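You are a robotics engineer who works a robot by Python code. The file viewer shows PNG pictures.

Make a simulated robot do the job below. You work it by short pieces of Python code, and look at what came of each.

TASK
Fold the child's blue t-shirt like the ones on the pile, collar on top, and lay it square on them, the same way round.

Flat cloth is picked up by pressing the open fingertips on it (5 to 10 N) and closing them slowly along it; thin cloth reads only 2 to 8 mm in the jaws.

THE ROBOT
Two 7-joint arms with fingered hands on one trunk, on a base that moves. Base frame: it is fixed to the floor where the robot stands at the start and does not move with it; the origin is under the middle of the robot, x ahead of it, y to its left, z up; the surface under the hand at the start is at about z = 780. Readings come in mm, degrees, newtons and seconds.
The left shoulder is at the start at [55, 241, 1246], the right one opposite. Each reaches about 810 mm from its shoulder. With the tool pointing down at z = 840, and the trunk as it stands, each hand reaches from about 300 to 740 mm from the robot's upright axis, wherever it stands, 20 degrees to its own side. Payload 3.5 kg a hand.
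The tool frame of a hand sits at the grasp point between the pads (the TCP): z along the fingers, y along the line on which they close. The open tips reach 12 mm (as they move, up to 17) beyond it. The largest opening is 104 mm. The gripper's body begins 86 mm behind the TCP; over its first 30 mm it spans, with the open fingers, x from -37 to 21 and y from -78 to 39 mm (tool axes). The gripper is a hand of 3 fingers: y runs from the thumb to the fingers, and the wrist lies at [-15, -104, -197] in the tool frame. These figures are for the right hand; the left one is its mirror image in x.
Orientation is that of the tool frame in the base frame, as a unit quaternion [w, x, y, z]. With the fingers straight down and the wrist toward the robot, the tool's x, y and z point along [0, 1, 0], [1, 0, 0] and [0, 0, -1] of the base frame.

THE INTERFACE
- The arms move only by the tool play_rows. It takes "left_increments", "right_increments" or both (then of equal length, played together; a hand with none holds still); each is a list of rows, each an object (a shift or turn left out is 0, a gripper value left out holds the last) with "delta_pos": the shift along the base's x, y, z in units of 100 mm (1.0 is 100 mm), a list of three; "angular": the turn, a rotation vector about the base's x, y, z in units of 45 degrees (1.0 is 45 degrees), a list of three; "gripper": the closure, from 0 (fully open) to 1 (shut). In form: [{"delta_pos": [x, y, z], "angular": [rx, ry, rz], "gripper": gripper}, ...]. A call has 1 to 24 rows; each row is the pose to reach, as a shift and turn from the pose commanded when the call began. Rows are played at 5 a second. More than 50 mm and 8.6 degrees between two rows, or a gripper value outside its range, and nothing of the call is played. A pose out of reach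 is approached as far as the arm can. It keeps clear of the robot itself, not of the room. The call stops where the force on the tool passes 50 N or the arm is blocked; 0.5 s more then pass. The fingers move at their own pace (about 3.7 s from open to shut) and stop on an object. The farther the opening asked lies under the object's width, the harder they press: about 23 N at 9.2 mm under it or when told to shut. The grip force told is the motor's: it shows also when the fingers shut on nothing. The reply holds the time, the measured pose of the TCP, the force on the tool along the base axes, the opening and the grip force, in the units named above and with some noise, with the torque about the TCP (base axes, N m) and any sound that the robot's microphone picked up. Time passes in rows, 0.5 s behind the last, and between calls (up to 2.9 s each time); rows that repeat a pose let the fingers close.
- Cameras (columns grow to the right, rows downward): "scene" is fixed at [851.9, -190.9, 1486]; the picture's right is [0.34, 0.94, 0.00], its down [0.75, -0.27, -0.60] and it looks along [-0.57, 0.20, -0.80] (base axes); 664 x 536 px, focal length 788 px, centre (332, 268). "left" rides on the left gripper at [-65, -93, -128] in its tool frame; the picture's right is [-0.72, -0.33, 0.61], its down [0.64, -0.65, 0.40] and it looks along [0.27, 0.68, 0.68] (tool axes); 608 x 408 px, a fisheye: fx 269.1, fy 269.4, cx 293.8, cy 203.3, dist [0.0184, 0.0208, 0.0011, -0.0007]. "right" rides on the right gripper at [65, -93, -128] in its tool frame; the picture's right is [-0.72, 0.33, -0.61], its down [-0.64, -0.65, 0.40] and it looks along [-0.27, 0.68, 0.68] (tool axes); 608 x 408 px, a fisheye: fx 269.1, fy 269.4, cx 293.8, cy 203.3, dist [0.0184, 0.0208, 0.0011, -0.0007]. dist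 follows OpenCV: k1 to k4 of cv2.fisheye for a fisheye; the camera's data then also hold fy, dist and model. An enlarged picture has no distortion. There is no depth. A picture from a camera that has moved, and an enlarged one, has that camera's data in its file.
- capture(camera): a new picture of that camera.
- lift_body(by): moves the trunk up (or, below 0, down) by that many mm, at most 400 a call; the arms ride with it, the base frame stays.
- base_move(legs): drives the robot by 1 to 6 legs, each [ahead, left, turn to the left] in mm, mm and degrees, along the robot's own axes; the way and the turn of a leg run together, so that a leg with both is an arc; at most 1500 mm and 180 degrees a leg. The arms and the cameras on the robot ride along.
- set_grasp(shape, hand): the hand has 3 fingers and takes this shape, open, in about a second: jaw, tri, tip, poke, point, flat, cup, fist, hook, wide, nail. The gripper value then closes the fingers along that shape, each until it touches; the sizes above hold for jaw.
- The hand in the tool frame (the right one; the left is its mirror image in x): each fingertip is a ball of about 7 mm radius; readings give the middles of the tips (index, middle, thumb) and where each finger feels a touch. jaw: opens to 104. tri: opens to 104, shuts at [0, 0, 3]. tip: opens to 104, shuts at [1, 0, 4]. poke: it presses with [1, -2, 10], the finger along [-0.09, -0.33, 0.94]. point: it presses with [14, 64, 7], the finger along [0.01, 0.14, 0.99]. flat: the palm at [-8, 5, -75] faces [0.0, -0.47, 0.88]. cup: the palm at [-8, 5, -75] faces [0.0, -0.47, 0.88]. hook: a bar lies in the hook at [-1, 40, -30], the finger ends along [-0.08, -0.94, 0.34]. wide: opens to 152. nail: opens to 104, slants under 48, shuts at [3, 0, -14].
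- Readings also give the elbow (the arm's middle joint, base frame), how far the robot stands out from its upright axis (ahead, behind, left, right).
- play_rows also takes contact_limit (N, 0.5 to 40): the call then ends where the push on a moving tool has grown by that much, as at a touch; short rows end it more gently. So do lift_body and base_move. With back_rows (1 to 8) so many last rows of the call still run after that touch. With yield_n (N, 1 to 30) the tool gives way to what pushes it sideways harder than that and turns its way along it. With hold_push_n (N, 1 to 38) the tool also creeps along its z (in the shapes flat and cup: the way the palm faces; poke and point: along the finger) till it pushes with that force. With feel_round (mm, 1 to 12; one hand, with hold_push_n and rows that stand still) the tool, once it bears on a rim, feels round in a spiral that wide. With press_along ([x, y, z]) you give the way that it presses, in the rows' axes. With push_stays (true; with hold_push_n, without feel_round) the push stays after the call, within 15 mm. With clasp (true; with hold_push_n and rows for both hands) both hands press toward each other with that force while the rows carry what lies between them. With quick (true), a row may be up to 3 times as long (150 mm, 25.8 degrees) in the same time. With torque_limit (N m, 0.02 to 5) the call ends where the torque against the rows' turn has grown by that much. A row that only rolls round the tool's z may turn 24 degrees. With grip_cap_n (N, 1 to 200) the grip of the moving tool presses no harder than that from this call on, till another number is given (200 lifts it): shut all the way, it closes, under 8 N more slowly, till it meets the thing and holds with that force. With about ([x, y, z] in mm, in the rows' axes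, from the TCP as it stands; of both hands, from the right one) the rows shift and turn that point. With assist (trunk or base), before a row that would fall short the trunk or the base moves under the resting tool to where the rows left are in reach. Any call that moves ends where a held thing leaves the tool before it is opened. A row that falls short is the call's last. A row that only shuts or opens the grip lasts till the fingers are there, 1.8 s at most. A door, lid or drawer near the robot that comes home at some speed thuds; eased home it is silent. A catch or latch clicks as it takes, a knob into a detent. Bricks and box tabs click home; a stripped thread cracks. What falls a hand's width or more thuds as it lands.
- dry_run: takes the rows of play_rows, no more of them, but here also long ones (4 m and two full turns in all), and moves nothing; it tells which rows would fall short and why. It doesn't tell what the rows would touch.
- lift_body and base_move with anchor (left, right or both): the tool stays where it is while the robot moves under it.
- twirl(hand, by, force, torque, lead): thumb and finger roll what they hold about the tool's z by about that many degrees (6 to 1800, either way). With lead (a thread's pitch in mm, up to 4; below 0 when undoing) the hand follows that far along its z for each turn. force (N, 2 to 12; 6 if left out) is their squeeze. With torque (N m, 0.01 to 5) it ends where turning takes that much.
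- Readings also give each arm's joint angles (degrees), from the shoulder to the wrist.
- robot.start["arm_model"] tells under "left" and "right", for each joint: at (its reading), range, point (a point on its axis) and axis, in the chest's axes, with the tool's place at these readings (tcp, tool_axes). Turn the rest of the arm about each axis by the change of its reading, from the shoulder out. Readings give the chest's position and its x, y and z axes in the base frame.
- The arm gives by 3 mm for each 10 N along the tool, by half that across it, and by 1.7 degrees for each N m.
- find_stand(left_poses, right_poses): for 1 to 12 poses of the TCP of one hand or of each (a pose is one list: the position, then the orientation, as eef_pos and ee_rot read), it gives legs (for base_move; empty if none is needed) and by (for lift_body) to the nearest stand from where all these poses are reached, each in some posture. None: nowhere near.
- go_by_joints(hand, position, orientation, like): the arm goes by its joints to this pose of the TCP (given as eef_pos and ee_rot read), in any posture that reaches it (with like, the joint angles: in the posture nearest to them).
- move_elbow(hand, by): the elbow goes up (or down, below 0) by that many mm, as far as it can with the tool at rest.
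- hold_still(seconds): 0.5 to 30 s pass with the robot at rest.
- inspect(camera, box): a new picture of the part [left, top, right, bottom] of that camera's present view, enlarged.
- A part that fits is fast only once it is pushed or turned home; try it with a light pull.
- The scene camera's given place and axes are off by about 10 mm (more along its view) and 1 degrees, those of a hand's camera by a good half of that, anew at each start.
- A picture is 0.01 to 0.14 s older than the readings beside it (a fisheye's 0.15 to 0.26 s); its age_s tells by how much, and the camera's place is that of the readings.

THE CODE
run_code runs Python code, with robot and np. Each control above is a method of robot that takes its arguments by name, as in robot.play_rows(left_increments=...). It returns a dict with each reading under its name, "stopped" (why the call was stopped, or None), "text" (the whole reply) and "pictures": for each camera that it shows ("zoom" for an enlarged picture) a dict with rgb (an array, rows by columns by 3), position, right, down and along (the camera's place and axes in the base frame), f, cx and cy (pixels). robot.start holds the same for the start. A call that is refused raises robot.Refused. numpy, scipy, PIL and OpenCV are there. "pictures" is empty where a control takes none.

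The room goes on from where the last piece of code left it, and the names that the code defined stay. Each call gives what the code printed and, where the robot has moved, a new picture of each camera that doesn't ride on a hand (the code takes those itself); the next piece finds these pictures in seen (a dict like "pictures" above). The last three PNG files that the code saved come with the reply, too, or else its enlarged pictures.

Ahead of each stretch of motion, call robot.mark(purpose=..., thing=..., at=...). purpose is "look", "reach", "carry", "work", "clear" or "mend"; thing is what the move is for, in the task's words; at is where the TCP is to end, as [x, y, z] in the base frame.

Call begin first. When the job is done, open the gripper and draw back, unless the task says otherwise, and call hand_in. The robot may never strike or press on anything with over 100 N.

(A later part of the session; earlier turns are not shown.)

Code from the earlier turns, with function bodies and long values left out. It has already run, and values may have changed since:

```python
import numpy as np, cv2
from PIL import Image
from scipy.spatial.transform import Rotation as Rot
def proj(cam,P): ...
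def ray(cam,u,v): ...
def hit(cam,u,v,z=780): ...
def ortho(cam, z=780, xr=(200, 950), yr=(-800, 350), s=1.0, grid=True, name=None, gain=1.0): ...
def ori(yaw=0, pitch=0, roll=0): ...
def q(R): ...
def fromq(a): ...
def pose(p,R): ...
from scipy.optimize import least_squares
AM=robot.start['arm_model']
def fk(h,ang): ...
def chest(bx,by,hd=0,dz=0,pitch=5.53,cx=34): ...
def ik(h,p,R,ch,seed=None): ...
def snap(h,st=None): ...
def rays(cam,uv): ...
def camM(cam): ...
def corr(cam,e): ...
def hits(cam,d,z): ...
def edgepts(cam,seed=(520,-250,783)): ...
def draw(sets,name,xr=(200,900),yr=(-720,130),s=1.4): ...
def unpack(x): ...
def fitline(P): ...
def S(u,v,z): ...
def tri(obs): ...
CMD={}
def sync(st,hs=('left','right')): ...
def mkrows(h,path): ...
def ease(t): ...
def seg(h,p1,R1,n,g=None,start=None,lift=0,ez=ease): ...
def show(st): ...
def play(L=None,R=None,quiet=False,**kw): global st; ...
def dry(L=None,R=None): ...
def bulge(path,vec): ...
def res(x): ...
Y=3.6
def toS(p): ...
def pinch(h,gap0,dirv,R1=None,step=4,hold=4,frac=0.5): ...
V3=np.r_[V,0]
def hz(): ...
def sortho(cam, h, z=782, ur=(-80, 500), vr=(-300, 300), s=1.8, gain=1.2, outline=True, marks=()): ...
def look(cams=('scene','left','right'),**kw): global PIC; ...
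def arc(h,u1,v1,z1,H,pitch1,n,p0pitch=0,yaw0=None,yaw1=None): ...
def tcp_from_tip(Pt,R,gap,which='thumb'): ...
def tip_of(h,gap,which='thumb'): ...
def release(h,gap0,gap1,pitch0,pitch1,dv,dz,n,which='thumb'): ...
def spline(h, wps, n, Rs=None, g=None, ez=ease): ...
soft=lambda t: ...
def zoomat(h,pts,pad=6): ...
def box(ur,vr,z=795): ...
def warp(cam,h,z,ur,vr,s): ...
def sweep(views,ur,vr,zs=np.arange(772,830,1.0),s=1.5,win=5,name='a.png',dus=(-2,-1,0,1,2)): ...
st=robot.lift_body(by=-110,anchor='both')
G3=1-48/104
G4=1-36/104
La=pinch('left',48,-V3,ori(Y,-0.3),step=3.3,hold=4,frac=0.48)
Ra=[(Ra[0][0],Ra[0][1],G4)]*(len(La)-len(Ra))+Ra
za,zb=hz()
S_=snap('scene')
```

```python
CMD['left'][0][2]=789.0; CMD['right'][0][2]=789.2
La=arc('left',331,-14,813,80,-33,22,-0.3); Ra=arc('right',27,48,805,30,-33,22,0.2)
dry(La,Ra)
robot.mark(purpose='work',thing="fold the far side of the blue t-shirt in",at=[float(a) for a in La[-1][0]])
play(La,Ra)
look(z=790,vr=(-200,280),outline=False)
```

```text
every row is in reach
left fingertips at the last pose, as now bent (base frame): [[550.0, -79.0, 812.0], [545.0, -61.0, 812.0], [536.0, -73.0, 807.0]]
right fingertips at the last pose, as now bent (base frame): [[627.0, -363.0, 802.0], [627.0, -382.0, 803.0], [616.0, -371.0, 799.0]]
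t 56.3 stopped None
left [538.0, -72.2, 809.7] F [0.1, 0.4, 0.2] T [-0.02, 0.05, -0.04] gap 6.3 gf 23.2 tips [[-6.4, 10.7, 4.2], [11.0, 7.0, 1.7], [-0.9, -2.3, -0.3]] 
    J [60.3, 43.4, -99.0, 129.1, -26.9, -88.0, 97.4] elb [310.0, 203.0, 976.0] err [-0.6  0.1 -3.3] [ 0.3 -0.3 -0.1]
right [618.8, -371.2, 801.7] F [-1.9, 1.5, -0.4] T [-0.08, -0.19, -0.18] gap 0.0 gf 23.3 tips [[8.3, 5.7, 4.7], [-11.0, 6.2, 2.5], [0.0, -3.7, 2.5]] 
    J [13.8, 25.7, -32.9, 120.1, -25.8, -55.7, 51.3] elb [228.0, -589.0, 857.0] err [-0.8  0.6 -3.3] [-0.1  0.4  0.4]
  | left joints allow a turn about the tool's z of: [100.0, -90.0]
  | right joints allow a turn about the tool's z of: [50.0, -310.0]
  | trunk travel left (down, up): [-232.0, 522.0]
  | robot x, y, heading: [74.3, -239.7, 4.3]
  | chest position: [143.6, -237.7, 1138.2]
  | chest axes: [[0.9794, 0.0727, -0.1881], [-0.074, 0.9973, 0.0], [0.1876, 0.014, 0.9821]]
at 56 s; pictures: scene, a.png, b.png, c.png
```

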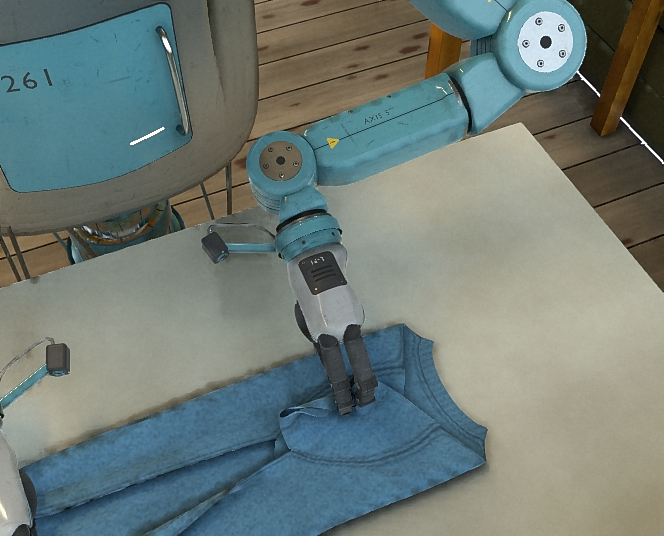

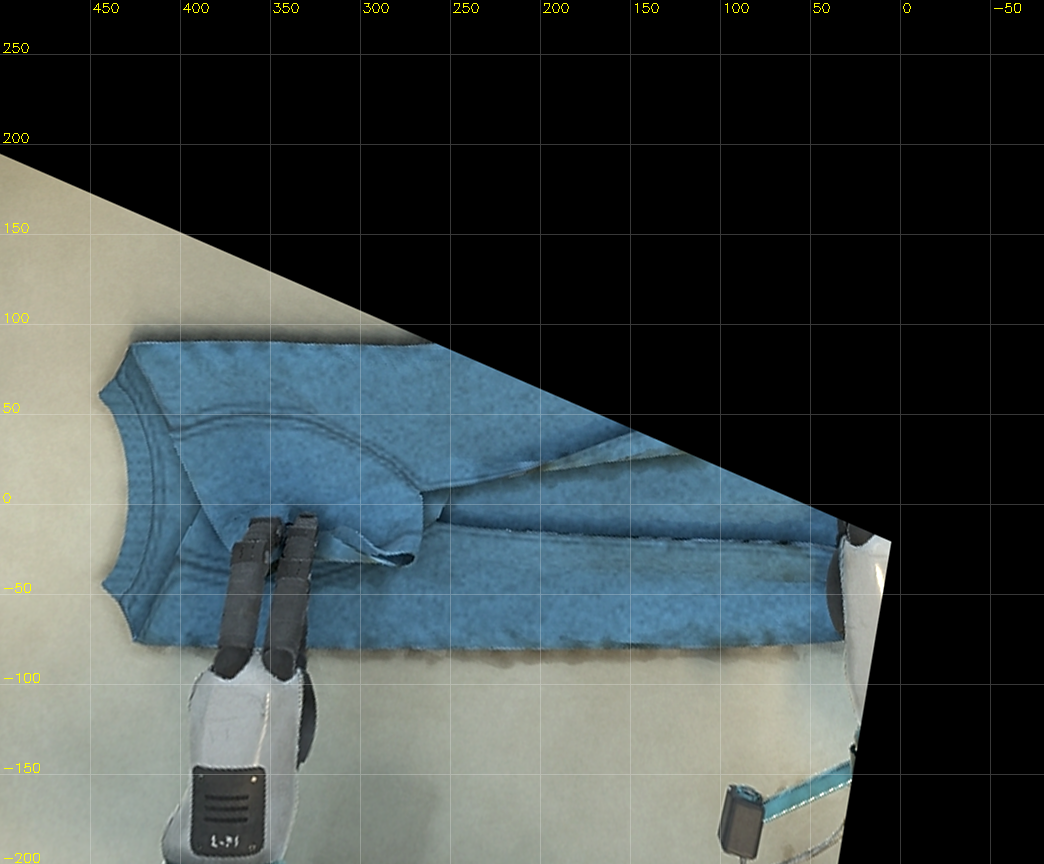

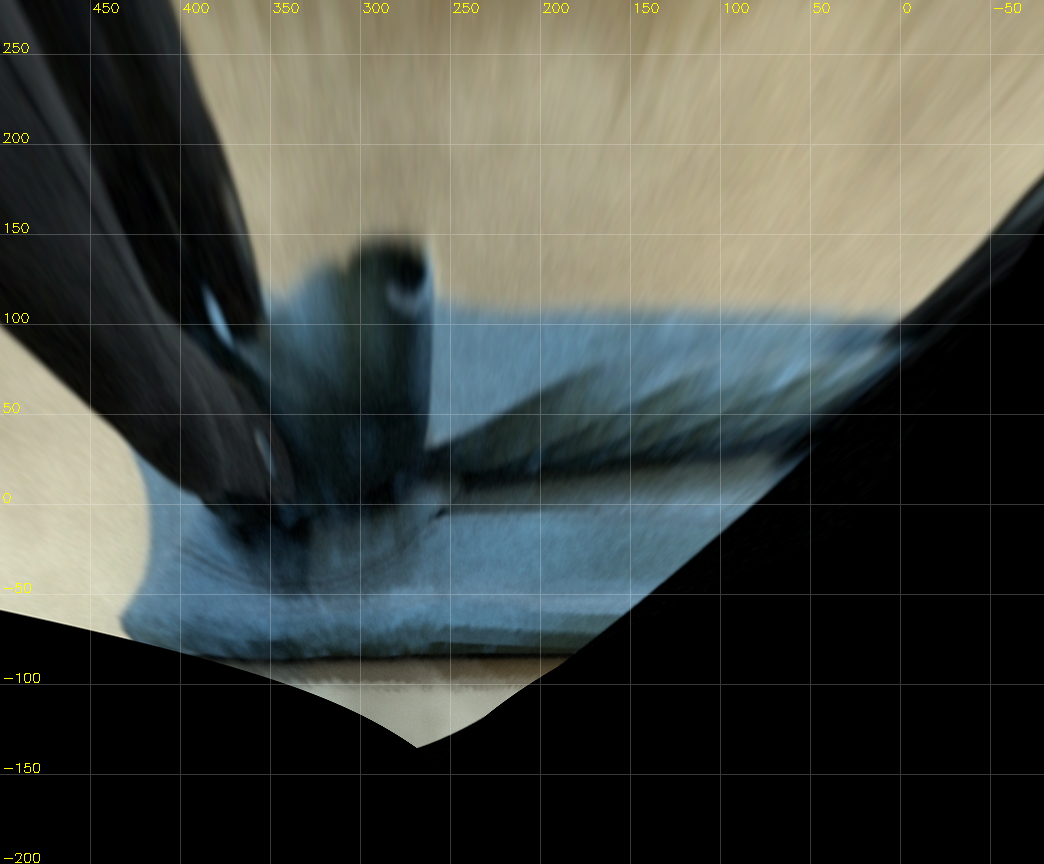

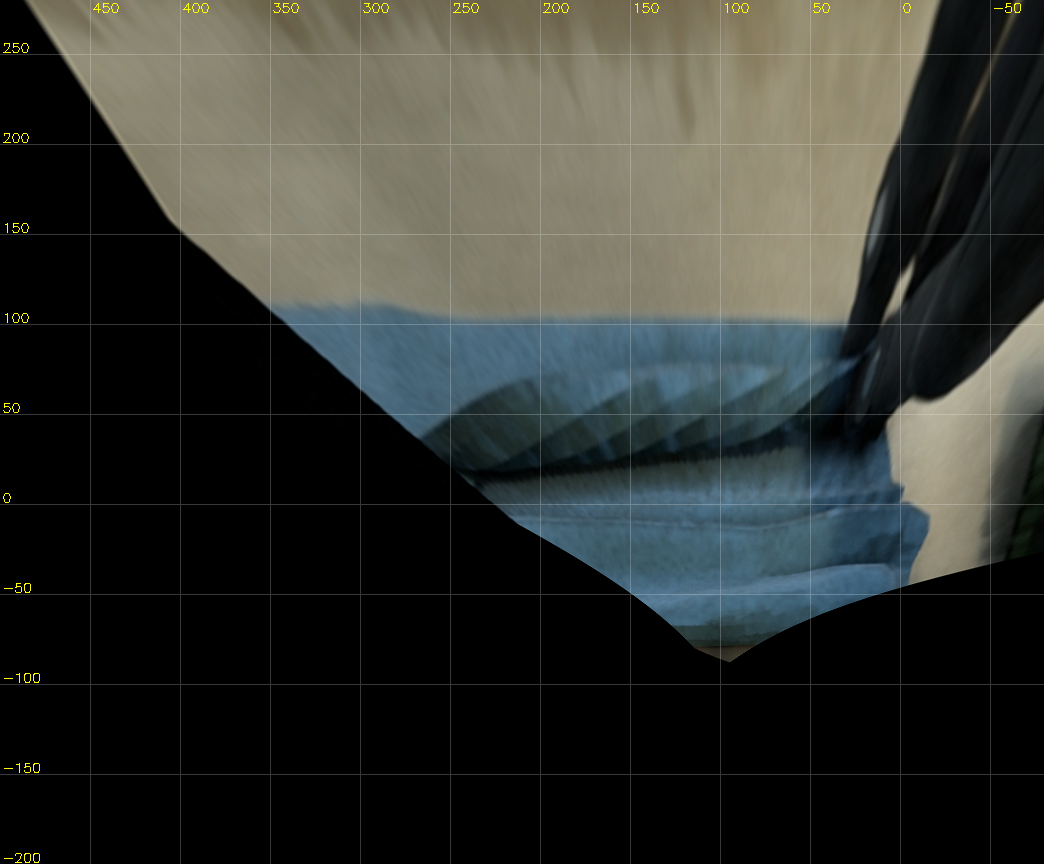

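```python
sync(st)
def release2(h,gap0,gap1,pitch0,pitch1,dv,zend,n,which,yaw=None):
    yaw=Y if yaw is None else yaw
    T0=tip_of(h,gap0,which); out=[]; z0=T0[2]
    for i in range(1,n+1):
        t=max(0,(i-1)/(n-1)); gp=min(gap1,gap0+5.3*max(0,i-0.7)); R=ori(yaw,pitch0+(pitch1-pitch0)*min(1,t*1.3))
        T=T0+V3*dv*ease(t); T[2]=z0+(zend-z0)*t+3*np.sin(np.pi*min(1,t*1.1))
        out.append((tcp_from_tip(T,R,gp,which),R,1-gap1/104))
    return out
La=release2('left',6,40,-33,0,4,812,8,'finger'); Ra=release2('right',1,36,-33,0,3,804,8,'finger')
for P,g0,g1 in((La,6,40),(Ra,1,36)): print([round((p+R.apply([0,-(min(g1,g0+5.3*(i+.3))/2+7),3]))[2]) for i,(p,R,_) in enumerate(P)])
robot.mark(purpose='work',thing="lay the far edge of the blue t-shirt flat",at=[float(a) for a in La[-1][0]])
play(La,Ra)
look(z=792,vr=(-150,180),outline=False)
print(toS(tip_of('left',40,'finger')),toS(tip_of('right',36,'finger')))
```

```text
[801, 802, 804, 806, 809, 812, 813, 812]
[794, 795, 796, 798, 801, 804, 804, 804]
t 58.1 stopped None
left [524.9, -73.4, 815.3] F [0.3, 0.1, 0.1] T [-0.01, 0.06, 0.01] gap 39.6 gf 0.0 tips [[-6.2, 26.4, 4.4], [10.5, 26.7, 5.3], [0.2, -28.2, 2.7]] 
    J [72.5, 43.1, -85.7, 127.5, 28.0, -86.1, 83.9] elb [343.0, 204.0, 1023.0] err [-0.1 -0.3  0.3] [ 0.1  0.2 -0.1]
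right [604.7, -372.4, 807.3] F [0.0, -0.2, -0.1] T [0.04, -0.01, 0.04] gap 36.5 gf 0.1 tips [[5.9, 25.0, 4.1], [-10.8, 24.2, 3.6], [-0.6, -27.5, 2.4]] 
    J [32.9, 21.8, -30.0, 116.3, 9.8, -92.4, 36.1] elb [318.0, -565.0, 880.0] err [-0.1 -0.4  0.3] [-0.2 -0.2 -0.3]
  | left joints allow a turn about the tool's z of: [240.0, -90.0]
  | right joints allow a turn about the tool's z of: [70.0, -220.0]
  | trunk travel left (down, up): [-232.0, 522.0]
  | robot x, y, heading: [74.3, -239.7, 4.3]
  | chest position: [143.4, -237.7, 1138.7]
  | chest axes: [[0.9796, 0.0727, -0.1876], [-0.074, 0.9973, 0.0], [0.1871, 0.0139, 0.9822]]
[331.08148913  -0.629444   812.        ] [ 27.6857013  58.1665367 804.       ]
at 58 s; pictures: scene, a.png, b.png, c.png
```

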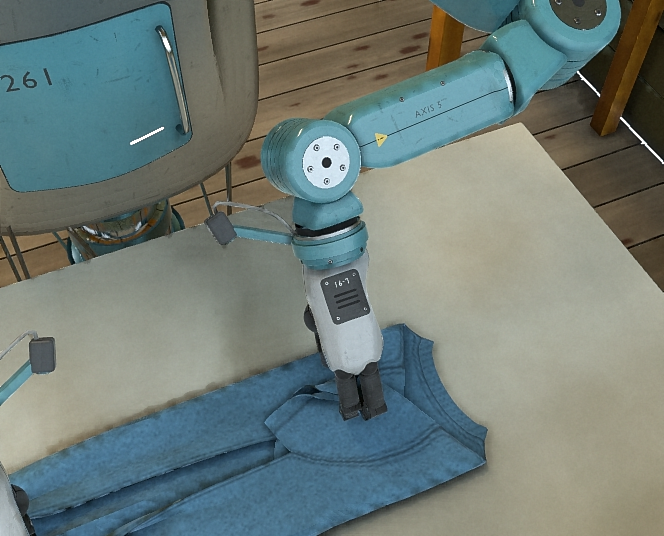

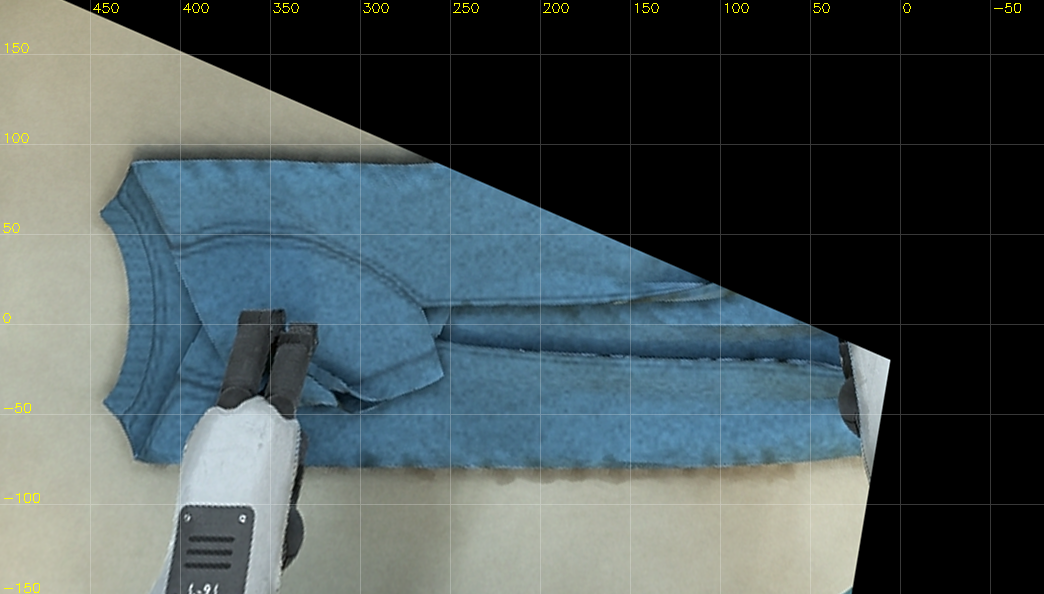

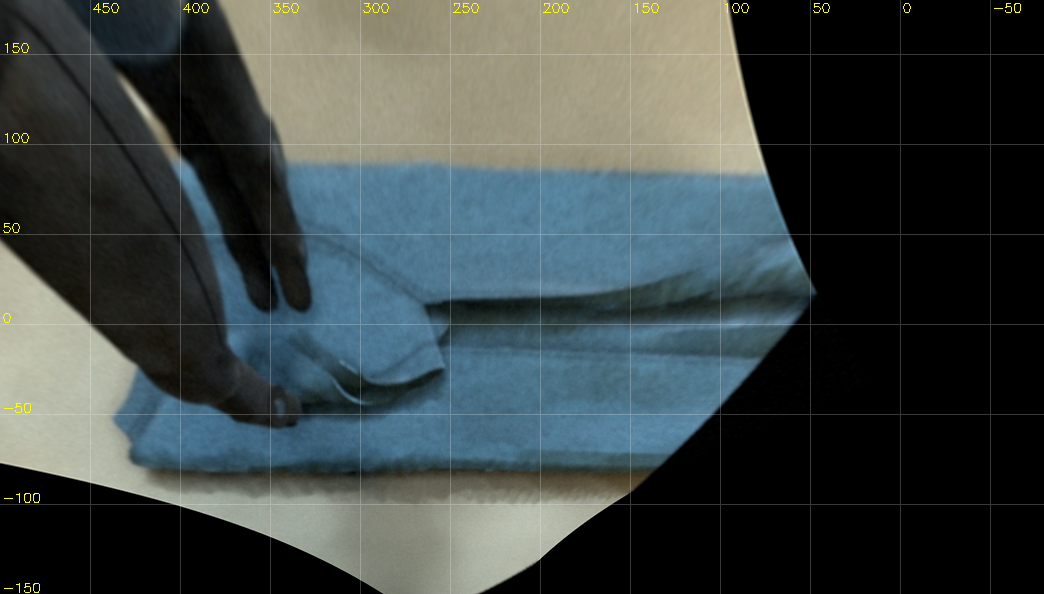

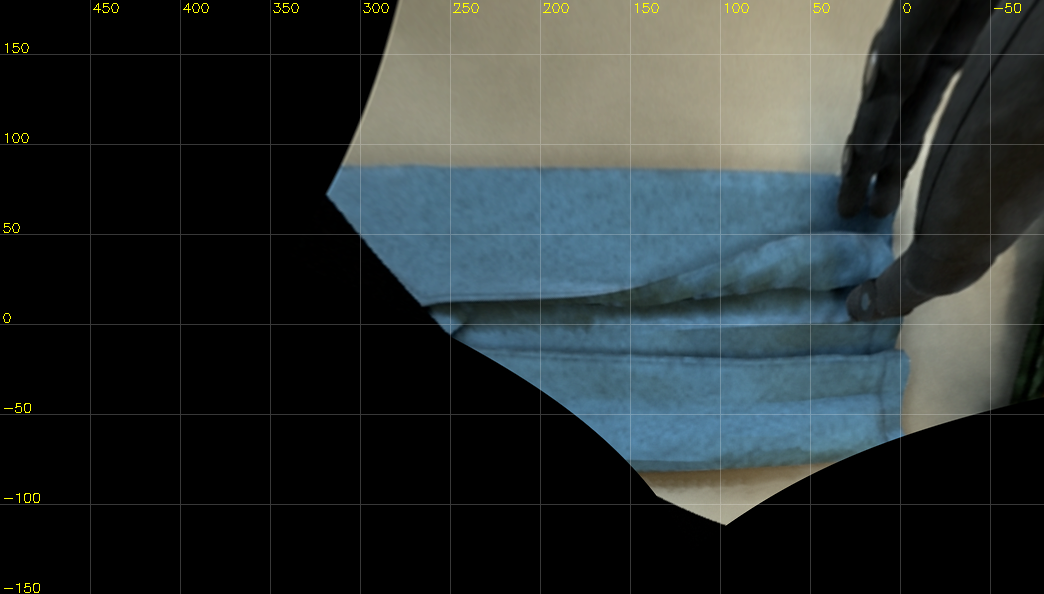

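```python
zs_=zoomat('scene',box((240,400),(-90,40))); zl_=zoomat('left',box((270,380),(-80,20),800)); zr_=zoomat('right',box((-10,130),(-80,100)))
Hm,C=sweep([('scene',zs_),('left',zl_)],(240,400),(-90,40),name='a.png')
zs2=zoomat('scene',box((0,200),(-90,40))); zr2=zoomat('right',box((0,200),(-90,90))); zl2=zoomat('left',box((40,200),(-90,90)))
Hm,C=sweep([('right',zr2),('left',zl2)],(-10,210),(-100,100),name='b.png')
Image.fromarray(np.hstack([zl_['rgb'],zr_['rgb']])).save('c.png')
```

```text
at 58 s; pictures: a.png, b.png, c.png
```

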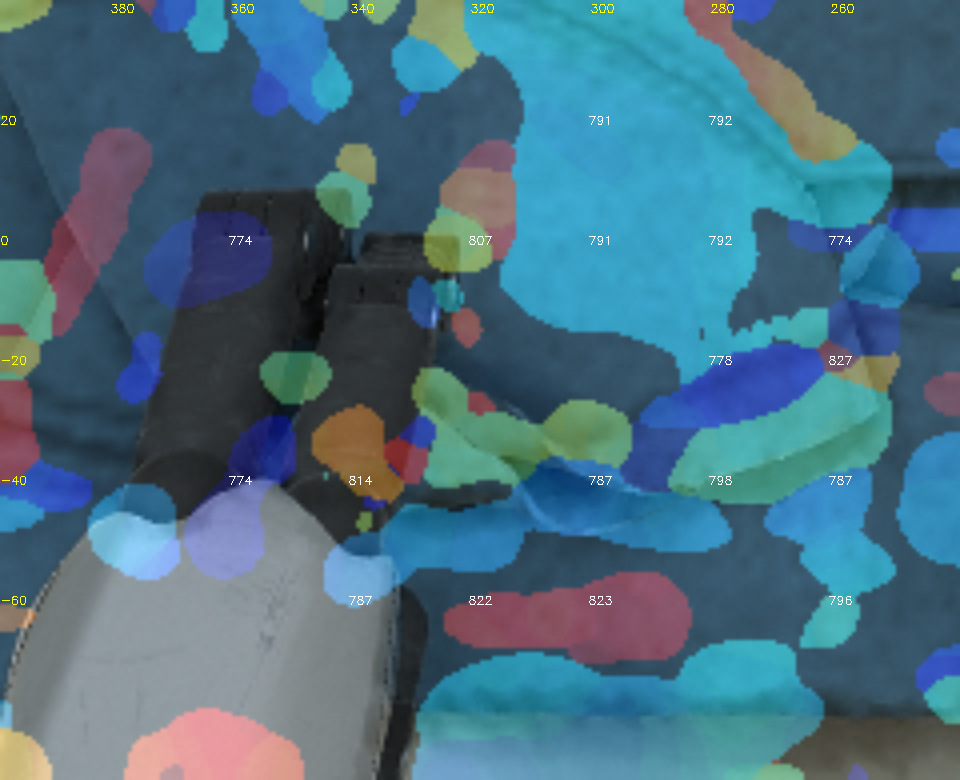

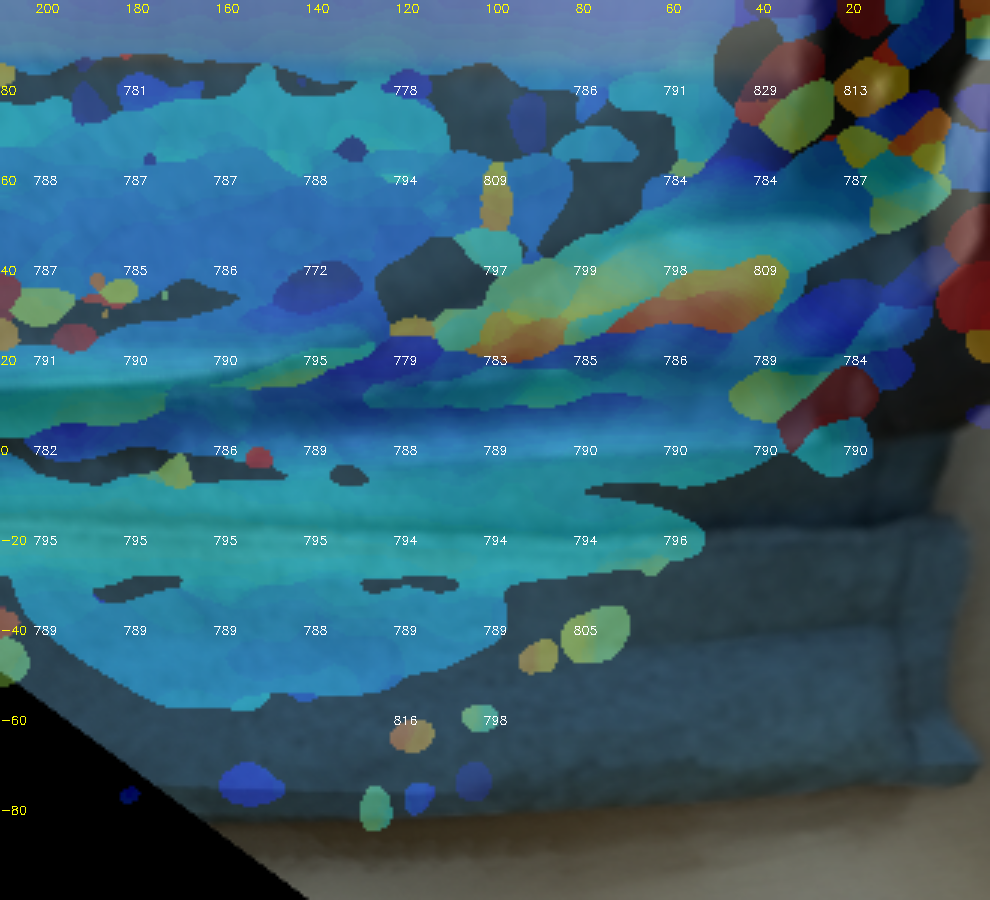

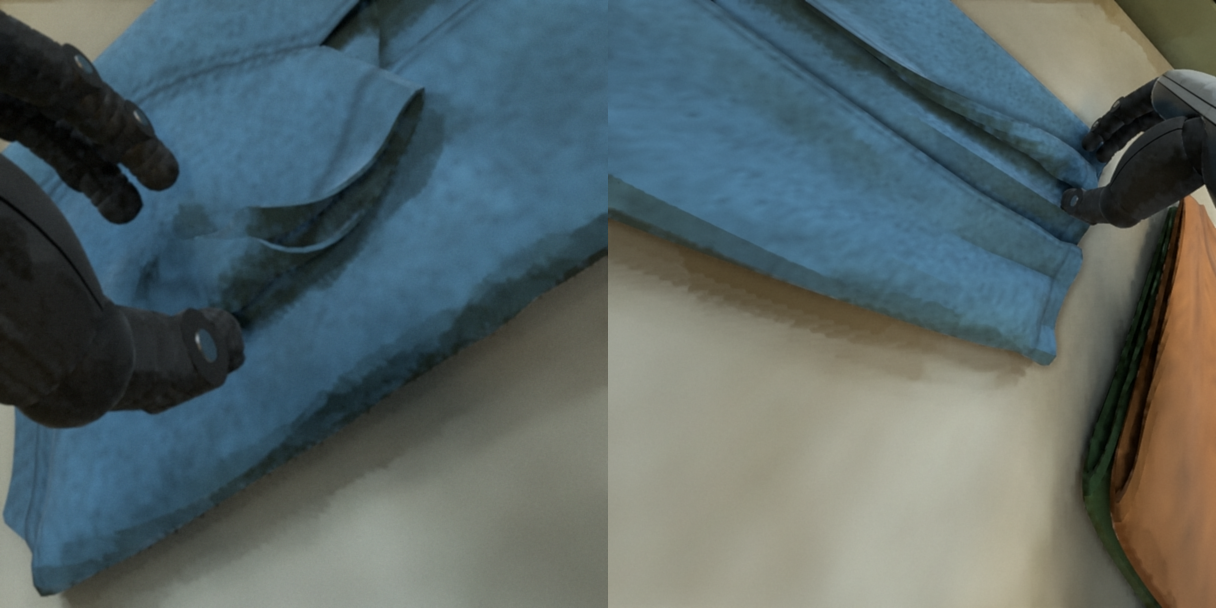

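```python
def fsweep(h,gap,u1,v1,zs,zend,pitch,n,which='finger',yaw=None):
    T0=toS(tip_of(h,gap,which)); out=[]
    for i in range(1,n+1):
        t=soft(i/n); v=T0[1]+(v1-T0[1])*t; k=min(1,i/2.5)
        z=T0[2]+(zs-T0[2])*k+(zend-zs)*max(0,(t-0.72)/0.28)**2
        R=ori(Y,pitch*k); out.append((tcp_from_tip(S(T0[0]+(u1-T0[0])*t,v,z),R,gap,which),R,None))
    return out
La=fsweep('left',40,335,-100,804,835,5,15); Ra=fsweep('right',36,30,-15,800,828,10,15)
dry(La,Ra)
play(La,Ra)
look(z=790,vr=(-150,180),outline=False)
```

```text
left hand would fall short: row 14, 15 (row 14: joint 4 at its end (1 is at the shoulder); short by 6.0 mm and 0.0 degrees; the last pose is in reach with the trunk moved by 50.0 mm; with assist the robot looks for a place from which the rows are in reach)
left fingertips at the last pose, as now bent (base frame): [[453.0, -80.0, 834.0], [452.0, -63.0, 834.0], [398.0, -77.0, 840.0]]
right fingertips at the last pose, as now bent (base frame): [[557.0, -367.0, 827.0], [558.0, -384.0, 827.0], [506.0, -376.0, 837.0]]
t 61.4 stopped None
left [433.7, -75.4, 827.6] F [0.6, 0.4, 0.0] T [-0.07, 0.1, -0.06] gap 39.6 gf 0.1 tips [[-6.2, 26.4, 4.4], [10.5, 26.7, 5.3], [0.2, -28.2, 2.7]] 
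    J [70.2, 45.6, -86.6, 144.0, 30.2, -98.0, 91.5] elb [331.0, 213.0, 1017.0] err [  7.7  -0.  -12.7] [-0.  0. -0.]
right [535.8, -374.6, 828.6] F [-0.1, -0.4, -0.9] T [0.06, -0.1, -0.01] gap 36.5 gf 0.0 tips [[5.9, 25.0, 4.1], [-10.8, 24.2, 3.6], [-0.6, -27.5, 2.4]] 
    J [32.3, 21.1, -28.1, 126.8, 16.2, -110.7, 37.9] elb [316.0, -562.0, 876.0] err [ 3.3 -0.3 -6.7] [-0.1 -0.3 -0.3]
  | left hand out of reach, approached as far as the arm can: row 14 (row 14: joint 4 at its end (1 is at the shoulder); short by 6.0 mm and 0.0 degrees)
  | left joints allow a turn about the tool's z of: [0.0, -70.0]
  | right joints allow a turn about the tool's z of: [10.0, -230.0]
  | trunk travel left (down, up): [-232.0, 522.0]
  | robot x, y, heading: [74.3, -239.7, 4.3]
  | chest position: [143.9, -237.7, 1137.6]
  | chest axes: [[0.9793, 0.0727, -0.1888], [-0.074, 0.9973, 0.0], [0.1883, 0.0139, 0.982]]
at 61 s; pictures: scene, a.png, b.png, c.png
```

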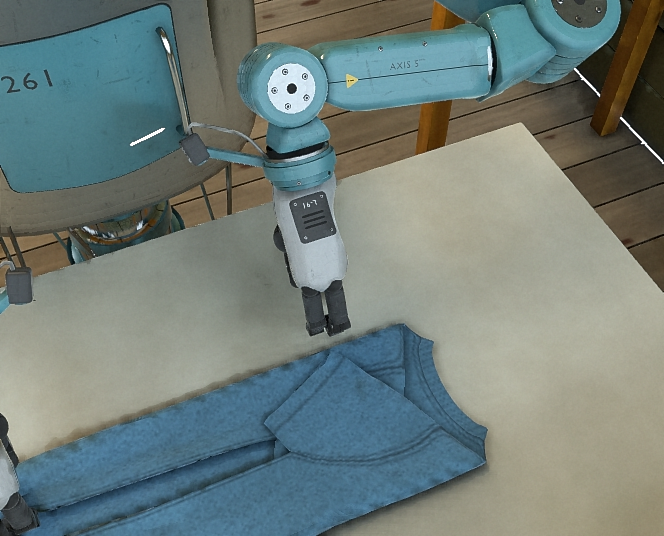

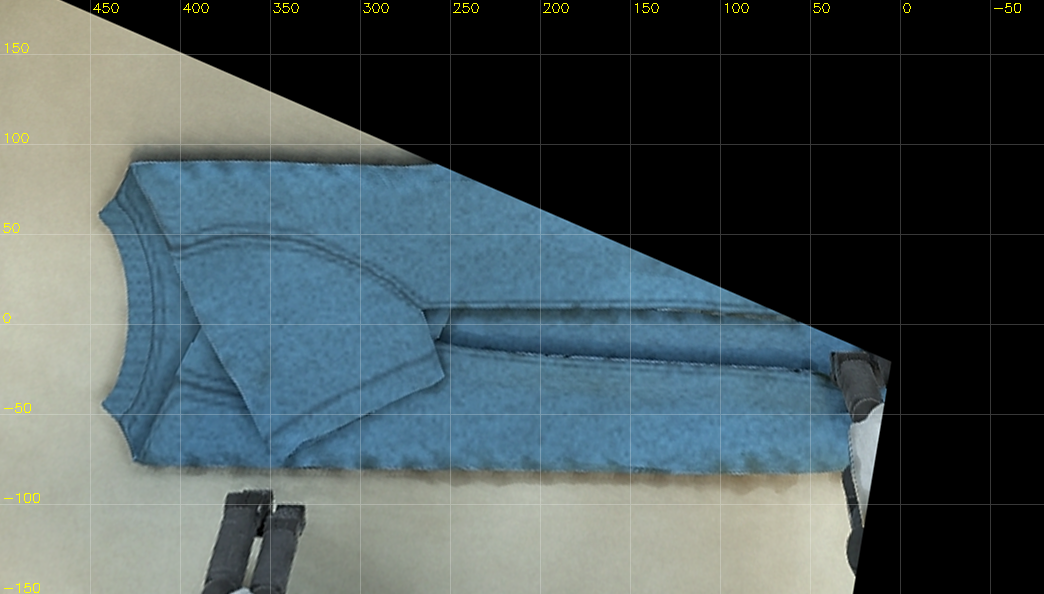

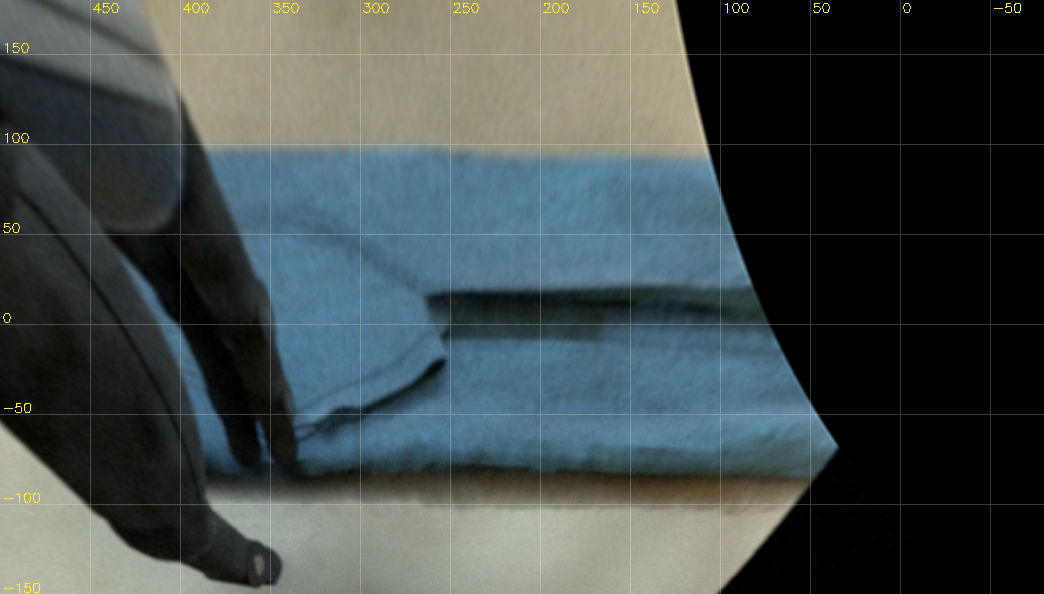

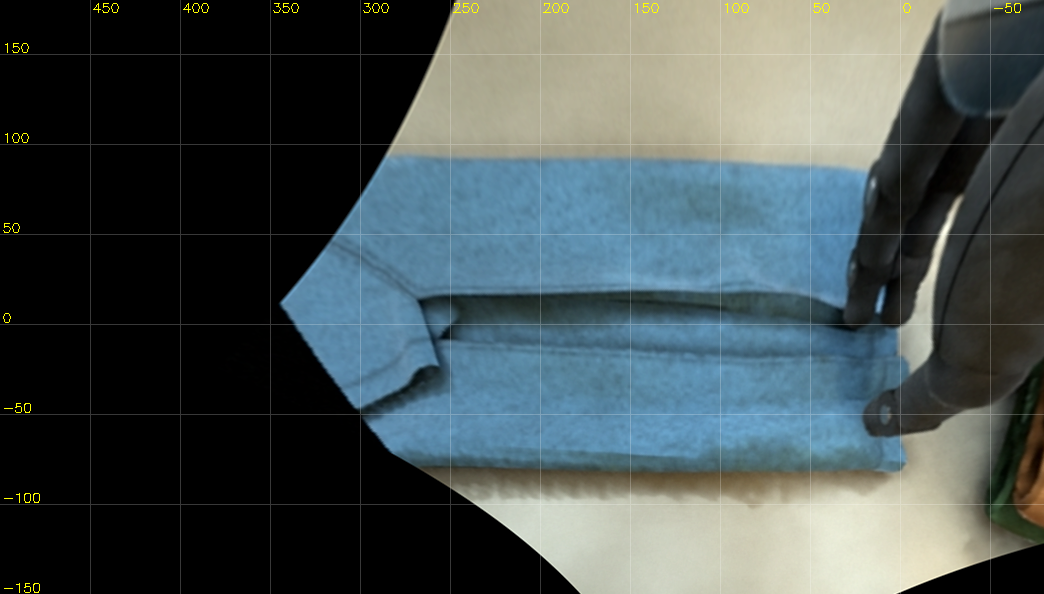

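```python
sync(st)
YL=Y-90; YR=Y+90
La=spline('left',[S(360,-40,865),S(405,55,850),S(411,68,806)],16,ori(YL,-3),1-46/104)
Ra=spline('right',[S(150,-45,865),S(340,-54,855),S(411,-54,806)],16,ori(YR,3),1-46/104)
def foldpath(u0,u1,vv,z0,z1,H,yaw,p0,p1,n):
    out=[]
    for i in range(1,n+1):
        w=soft(i/n); x=2*w-1
        tri=(np.sqrt(1+0.04)-np.sqrt(x*x+0.04))/(np.sqrt(1.04)-0.2); cir=np.sqrt(max(0,1-x*x))
        out.append((S(u0+(u1-u0)*w,vv,z0+(z1-z0)*w+H*(0.62*tri+0.38*cir)),ori(yaw,p0+(p1-p0)*ease(min(1,w*1.2))),None))
    return out
Lf=foldpath(388,35,68,792,815,155,YL,-3,8,8); Rf=foldpath(388,35,-54,792,815,155,YR,3,-25,8)
dry(La+Lf,Ra+Rf)
chn=(np.array(st['chest position']),np.array(st['chest axes']).T)
for h,P in(('left',La[3::4]+Lf),('right',Ra[3::4]+Rf)):
    a=st[h+'_joint angles']
    for p,R,_ in P:
        a,e,er,pts=ik(h,p,R,chn,a); print(h,p.round(),round(e),round(er),a.round(),'elb',pts[3].round(),'wr',pts[5].round())
```

```text
left hand would fall short: row 24 (row 24: joint 2 at its end (1 is at the shoulder); short by 20.0 mm and 0.0 degrees; the last pose is in reach with the trunk moved by -150.0 mm; with assist the robot looks for a place from which the rows are in reach)
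left fingertips at the last pose, as now bent (base frame): [[635.0, -389.0, 807.0], [651.0, -388.0, 807.0], [637.0, -335.0, 816.0]]
right fingertips at the last pose, as now bent (base frame): [[510.0, -346.0, 822.0], [527.0, -345.0, 822.0], [519.0, -393.0, 801.0]]
left [464. -65. 849.] 0 0 [ 75.  53. -83. 141.  38. -83.  74.] elb [ 314.  241. 1048.] wr [ 378.  -32. 1053.]
left [543. -28. 863.] 0 0 [ 77.  59. -76. 118.  70. -54.  15.] elb [ 293.  261. 1070.] wr [ 481.   54. 1062.]
left [609.   9. 841.] 0 0 [ 72.  47. -64.  83. 101. -66. -52.] elb [ 332.  221. 1036.] wr [ 594.  121. 1035.]
left [615.  13. 806.] 0 0 [ 71.  40. -63.  68. 105. -74. -74.] elb [ 353.  194. 1021.] wr [623. 128. 998.]
left [619. -39. 845.] 0 0 [ 75.  37. -64.  75. 103. -73. -63.] elb [ 368.  183. 1033.] wr [ 627.   76. 1037.]
left [621. -80. 889.] 0 0 [ 80.  34. -65.  78. 101. -75. -53.] elb [ 387.  167. 1051.] wr [ 630.   30. 1083.]
left [ 624. -131.  931.] 0 0 [ 87.  26. -67.  77.  98. -77. -44.] elb [ 413.  134. 1075.] wr [ 633.  -29. 1130.]
left [ 628. -186.  958.] 0 0 [ 92.  17. -69.  72.  96. -79. -38.] elb [ 435.   87. 1099.] wr [ 637.  -96. 1163.]
left [ 631. -242.  939.] 0 0 [ 93.   7. -72.  64.  93. -77. -36.] elb [ 445.   33. 1100.] wr [ 642. -161. 1147.]
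left [ 635. -293.  902.] 0 0 [ 91.  -4. -75.  52.  90. -73. -38.] elb [ 445.  -22. 1091.] wr [ 645. -216. 1112.]
left [ 637. -334.  864.] 0 0 [ 89. -14. -76.  37.  90. -69. -45.] elb [ 433.  -78. 1081.] wr [ 648. -257. 1074.]
left [ 639. -363.  815.] 6 2 [ 88. -21. -90.  26. 102. -59. -51.] elb [ 419. -111. 1072.] wr [ 639. -278. 1025.]
right [ 528. -322.  852.] 0 0 [  38.   16.  -33.  126.   20. -112.   32.] elb [ 341. -535.  883.] wr [ 463. -359. 1063.]
right [ 509. -177.  863.] 0 0 [  47.    2.  -45.  112.   27. -103.   16.] elb [ 374. -452.  901.] wr [ 470. -251. 1070.]
right [496. -36. 843.] 0 0 [ 55. -15. -52.  81.  37. -85. -12.] elb [ 384. -361.  940.] wr [ 498. -129. 1047.]
right [494.   5. 806.] 0 0 [ 58. -21. -55.  62.  45. -75. -29.] elb [ 384. -331.  962.] wr [ 515.  -88. 1008.]
right [497. -47. 845.] 0 0 [ 57. -12. -52.  80.  48. -84. -25.] elb [ 397. -374.  947.] wr [ 518. -142. 1046.]
right [500. -88. 889.] 0 0 [ 57.  -6. -47.  92.  52. -91. -23.] elb [ 406. -406.  943.] wr [ 521. -193. 1084.]
right [ 503. -138.  931.] 0 0 [ 56.   1. -38. 104.  60. -95. -22.] elb [ 409. -446.  936.] wr [ 526. -265. 1114.]
right [ 506. -194.  958.] 0 0 [ 51.   8. -27. 112.  70. -95. -25.] elb [ 397. -489.  921.] wr [ 531. -346. 1121.]
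right [ 510. -250.  939.] 0 0 [ 42.  15. -17. 115.  78. -93. -35.] elb [ 360. -530.  895.] wr [ 535. -419. 1082.]
right [ 513. -300.  902.] 0 0 [ 33.  19.  -9. 112.  84. -93. -46.] elb [ 323. -561.  880.] wr [ 539. -477. 1037.]
right [ 515. -341.  864.] 0 0 [ 28.  23.  -5. 108.  87. -94. -56.] elb [ 299. -581.  875.] wr [ 542. -518.  999.]
right [ 517. -370.  815.] 0 0 [ 24.  24.  -3. 101.  87. -93. -67.] elb [ 279. -591.  871.] wr [ 544. -547.  950.]
at 61 s; pictures: scene
```

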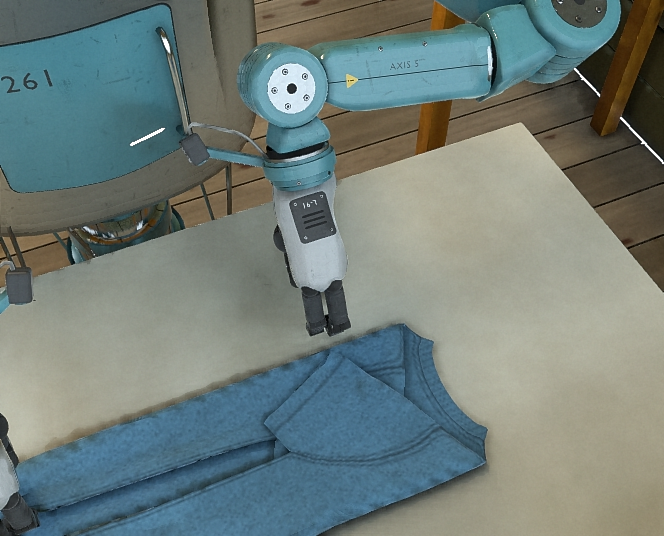

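```python
def chest2(bx,by,hd): return chest(bx,by,hd,dz=-109,pitch=10.8,cx=69)
print(chest2(74.3,-239.7,4.3)[0],chn[0])
def margin(h,p,R,ch):
    best=-999
    for seed in ([70,20,-80,70,60,-60,0],[45,10,-35,90,30,-80,10]):
        c,C=ch; pc=C.T@(np.array(p)-c); Rc=C.T@R.as_matrix(); rg=np.array(AM[h]['range'],float); rg[3,0]=15
        def f(a):
            t,M,_=fk(h,a); m=np.minimum(a-rg[:,0],rg[:,1]-a)
            return np.r_[t-pc,200*Rot.from_matrix(M@Rc.T).as_rotvec(),0.05*np.maximum(0,25-m)]
        s=least_squares(f,seed,max_nfev=40); a=s.x; m=np.minimum(a-rg[:,0],rg[:,1]-a); e=np.linalg.norm(s.fun[:6])
        v=m.min()-e*2
        if v>best: best=v; j=m.argmin()+1
    return f"{best:4.0f}(j{j})"
T={'Lstart':('left',S(411,68,791),ori(Y-105,-3)),'Lend':('left',S(35,68,812),ori(Y-72,5)),'Lsweep':('left',S(-45,72,825),ori(Y-60,-5)),
   'Rstart':('right',S(411,-54,791),ori(Y+90,3)),'Rend':('right',S(35,-54,812),ori(Y+90,-25)),
   'Lpick':('left',S(195,58,795),ori(Y-110,-6)),'Rpick':('right',S(195,-48,795),ori(Y-70,-6)),
   'Lput':('left',(495,-495,825),ori(-29,-15)),'Rput':('right',(477,-607,825),ori(11,-15))}
print('      ',list(T))
for b in [(74,-240,4.3),(80,-290,4),(85,-320,4),(80,-260,-8),(80,-220,-15),(85,-400,4),(85,-480,-9)]:
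    print(b,[margin(h,p,R,chest2(*b)) for h,p,R in T.values()])
```

```text
[ 143.10577421 -234.52646785 1138.7       ] [ 143.9 -237.7 1137.6]
       ['Lstart', 'Lend', 'Lsweep', 'Rstart', 'Rend', 'Lpick', 'Rpick', 'Lput', 'Rput']
(74, -240, 4.3) ['  39(j4)', '   7(j2)', '  -4(j2)', '   9(j2)', '  44(j4)', '  32(j2)', '   6(j7)', '  -2(j2)', '   9(j4)']
(80, -290, 4) ['  32(j6)', '  21(j2)', '  13(j2)', '  -5(j2)', '  41(j4)', '  40(j4)', '  -0(j2)', '   9(j2)', '   2(j4)']
(85, -320, 4) ['  32(j6)', '  27(j2)', '  20(j2)', ' -23(j2)', '  39(j4)', '  42(j6)', '  -6(j2)', '  14(j2)', '  -2(j4)']
(80, -260, -8) ['  38(j6)', '  35(j2)', '  27(j2)', ' -29(j2)', '  45(j6)', '  48(j6)', ' -10(j6)', '  15(j2)', '  10(j4)']
(80, -220, -15) ['  43(j5)', '  40(j2)', '  31(j2)', ' -25(j2)', '  41(j5)', '  53(j6)', '  -9(j6)', '  15(j2)', '  20(j4)']
(85, -400, 4) [' -10(j4)', '  40(j2)', '  35(j2)', '-125(j2)', '  42(j4)', '  36(j6)', ' -67(j2)', '  29(j2)', '  -7(j4)']
(85, -480, -9) [' -29(j4)', '  47(j4)', '  42(j4)', '-311(j2)', '  30(j2)', '  25(j6)', '-224(j2)', '   6(j4)', '   5(j4)']
at 61 s; pictures: none, as the robot has not moved
```

```python
G5=1-46/104
La=spline('left',[S(350,-60,858),S(398,50,848),S(407,66,812)],18,ori(Y-105,-3),G5)
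Ra=spline('right',[S(140,-50,862),S(345,-57,852),S(407,-57,812)],18,ori(Y+100,3),G5)
dry(La,Ra)
robot.mark(purpose='reach',thing="blue t-shirt, both shoulders",at=[float(a) for a in S(407,66,793)])
play(La,Ra)
look(z=787,ur=(250,520),vr=(-130,140),s=3.3,outline=False,marks=[toS(tip_of(h,46,w))[:2] for h in('left','right') for w in('thumb','finger')])
```

```text
every row is in reach
left fingertips at the last pose, as now bent (base frame): [[602.0, -17.0, 809.0], [619.0, -21.0, 809.0], [619.0, 36.0, 808.0]]
right fingertips at the last pose, as now bent (base frame): [[479.0, 24.0, 806.0], [496.0, 28.0, 806.0], [497.0, -25.0, 810.0]]
Traceback (most recent call last):
  File "code44", line 7, in <module>
    play(La,Ra)
    ~~~~^^^^^^^
  File "code14", line 34, in play
    st=robot.play_rows(**a,**kw)
Refused: row 8 steps farther than a row can; nothing moved
at 61 s; pictures: scene
```

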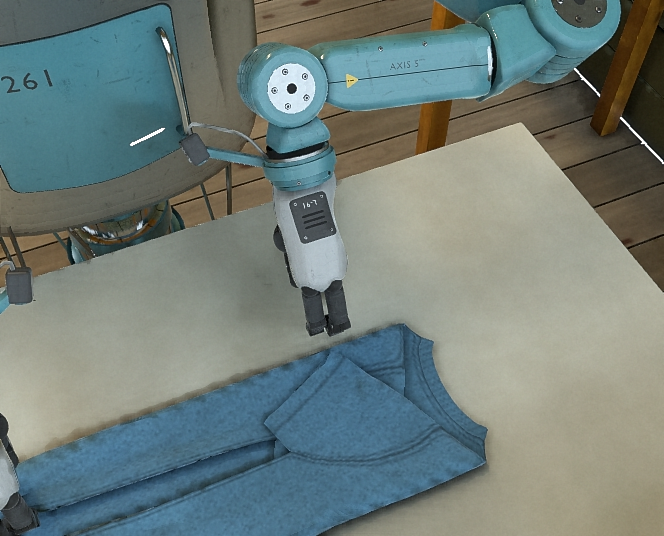

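```python
La=spline('left',[S(350,-60,858),S(398,50,848),S(407,66,812)],20,ori(Y-105,-3),G5,ez=soft)
Ra=spline('right',[S(140,-50,862),S(345,-57,852),S(407,-57,812)],20,ori(Y+100,3),G5,ez=soft)
play(La,Ra)
look(z=787,ur=(250,520),vr=(-130,140),s=3.3,outline=False,marks=[toS(tip_of(h,46,w))[:2] for h in('left','right') for w in('thumb','finger')])
```

```text
t 65.8 stopped None
left [612.7, 7.8, 811.5] F [0.2, 0.4, 0.5] T [-0.01, 0.04, 0.0] gap 44.5 gf 0.0 tips [[-6.0, 30.0, 4.3], [10.6, 30.5, 4.2], [-0.5, -30.4, 3.4]] 
    J [80.4, 35.5, -77.2, 58.3, 116.0, -80.0, -90.4] elb [381.0, 174.0, 1049.0] err [-1.  -0.8 -0.5] [ 0.   0.2 -0.1]
right [490.4, 1.2, 811.8] F [0.7, -0.3, -0.1] T [0.03, 0.08, 0.04] gap 44.8 gf 0.1 tips [[6.7, 30.6, 3.9], [-10.6, 30.5, 3.7], [0.1, -30.6, 2.3]] 
    J [75.4, -15.5, -78.0, 58.3, 77.0, -62.6, -33.0] elb [430.0, -349.0, 1019.0] err [-0.6  0.3 -0.2] [ 0.1 -0.1  0.1]
  | left joints allow a turn about the tool's z of: [40.0, -90.0]
  | right joints allow a turn about the tool's z of: [80.0, -10.0]
  | trunk travel left (down, up): [-232.0, 522.0]
  | robot x, y, heading: [74.3, -239.7, 4.3]
  | chest position: [143.6, -237.6, 1138.5]
  | chest axes: [[0.9795, 0.0727, -0.1878], [-0.074, 0.9973, -0.0001], [0.1873, 0.014, 0.9822]]
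at 66 s; pictures: scene, a.png, b.png, c.png
```

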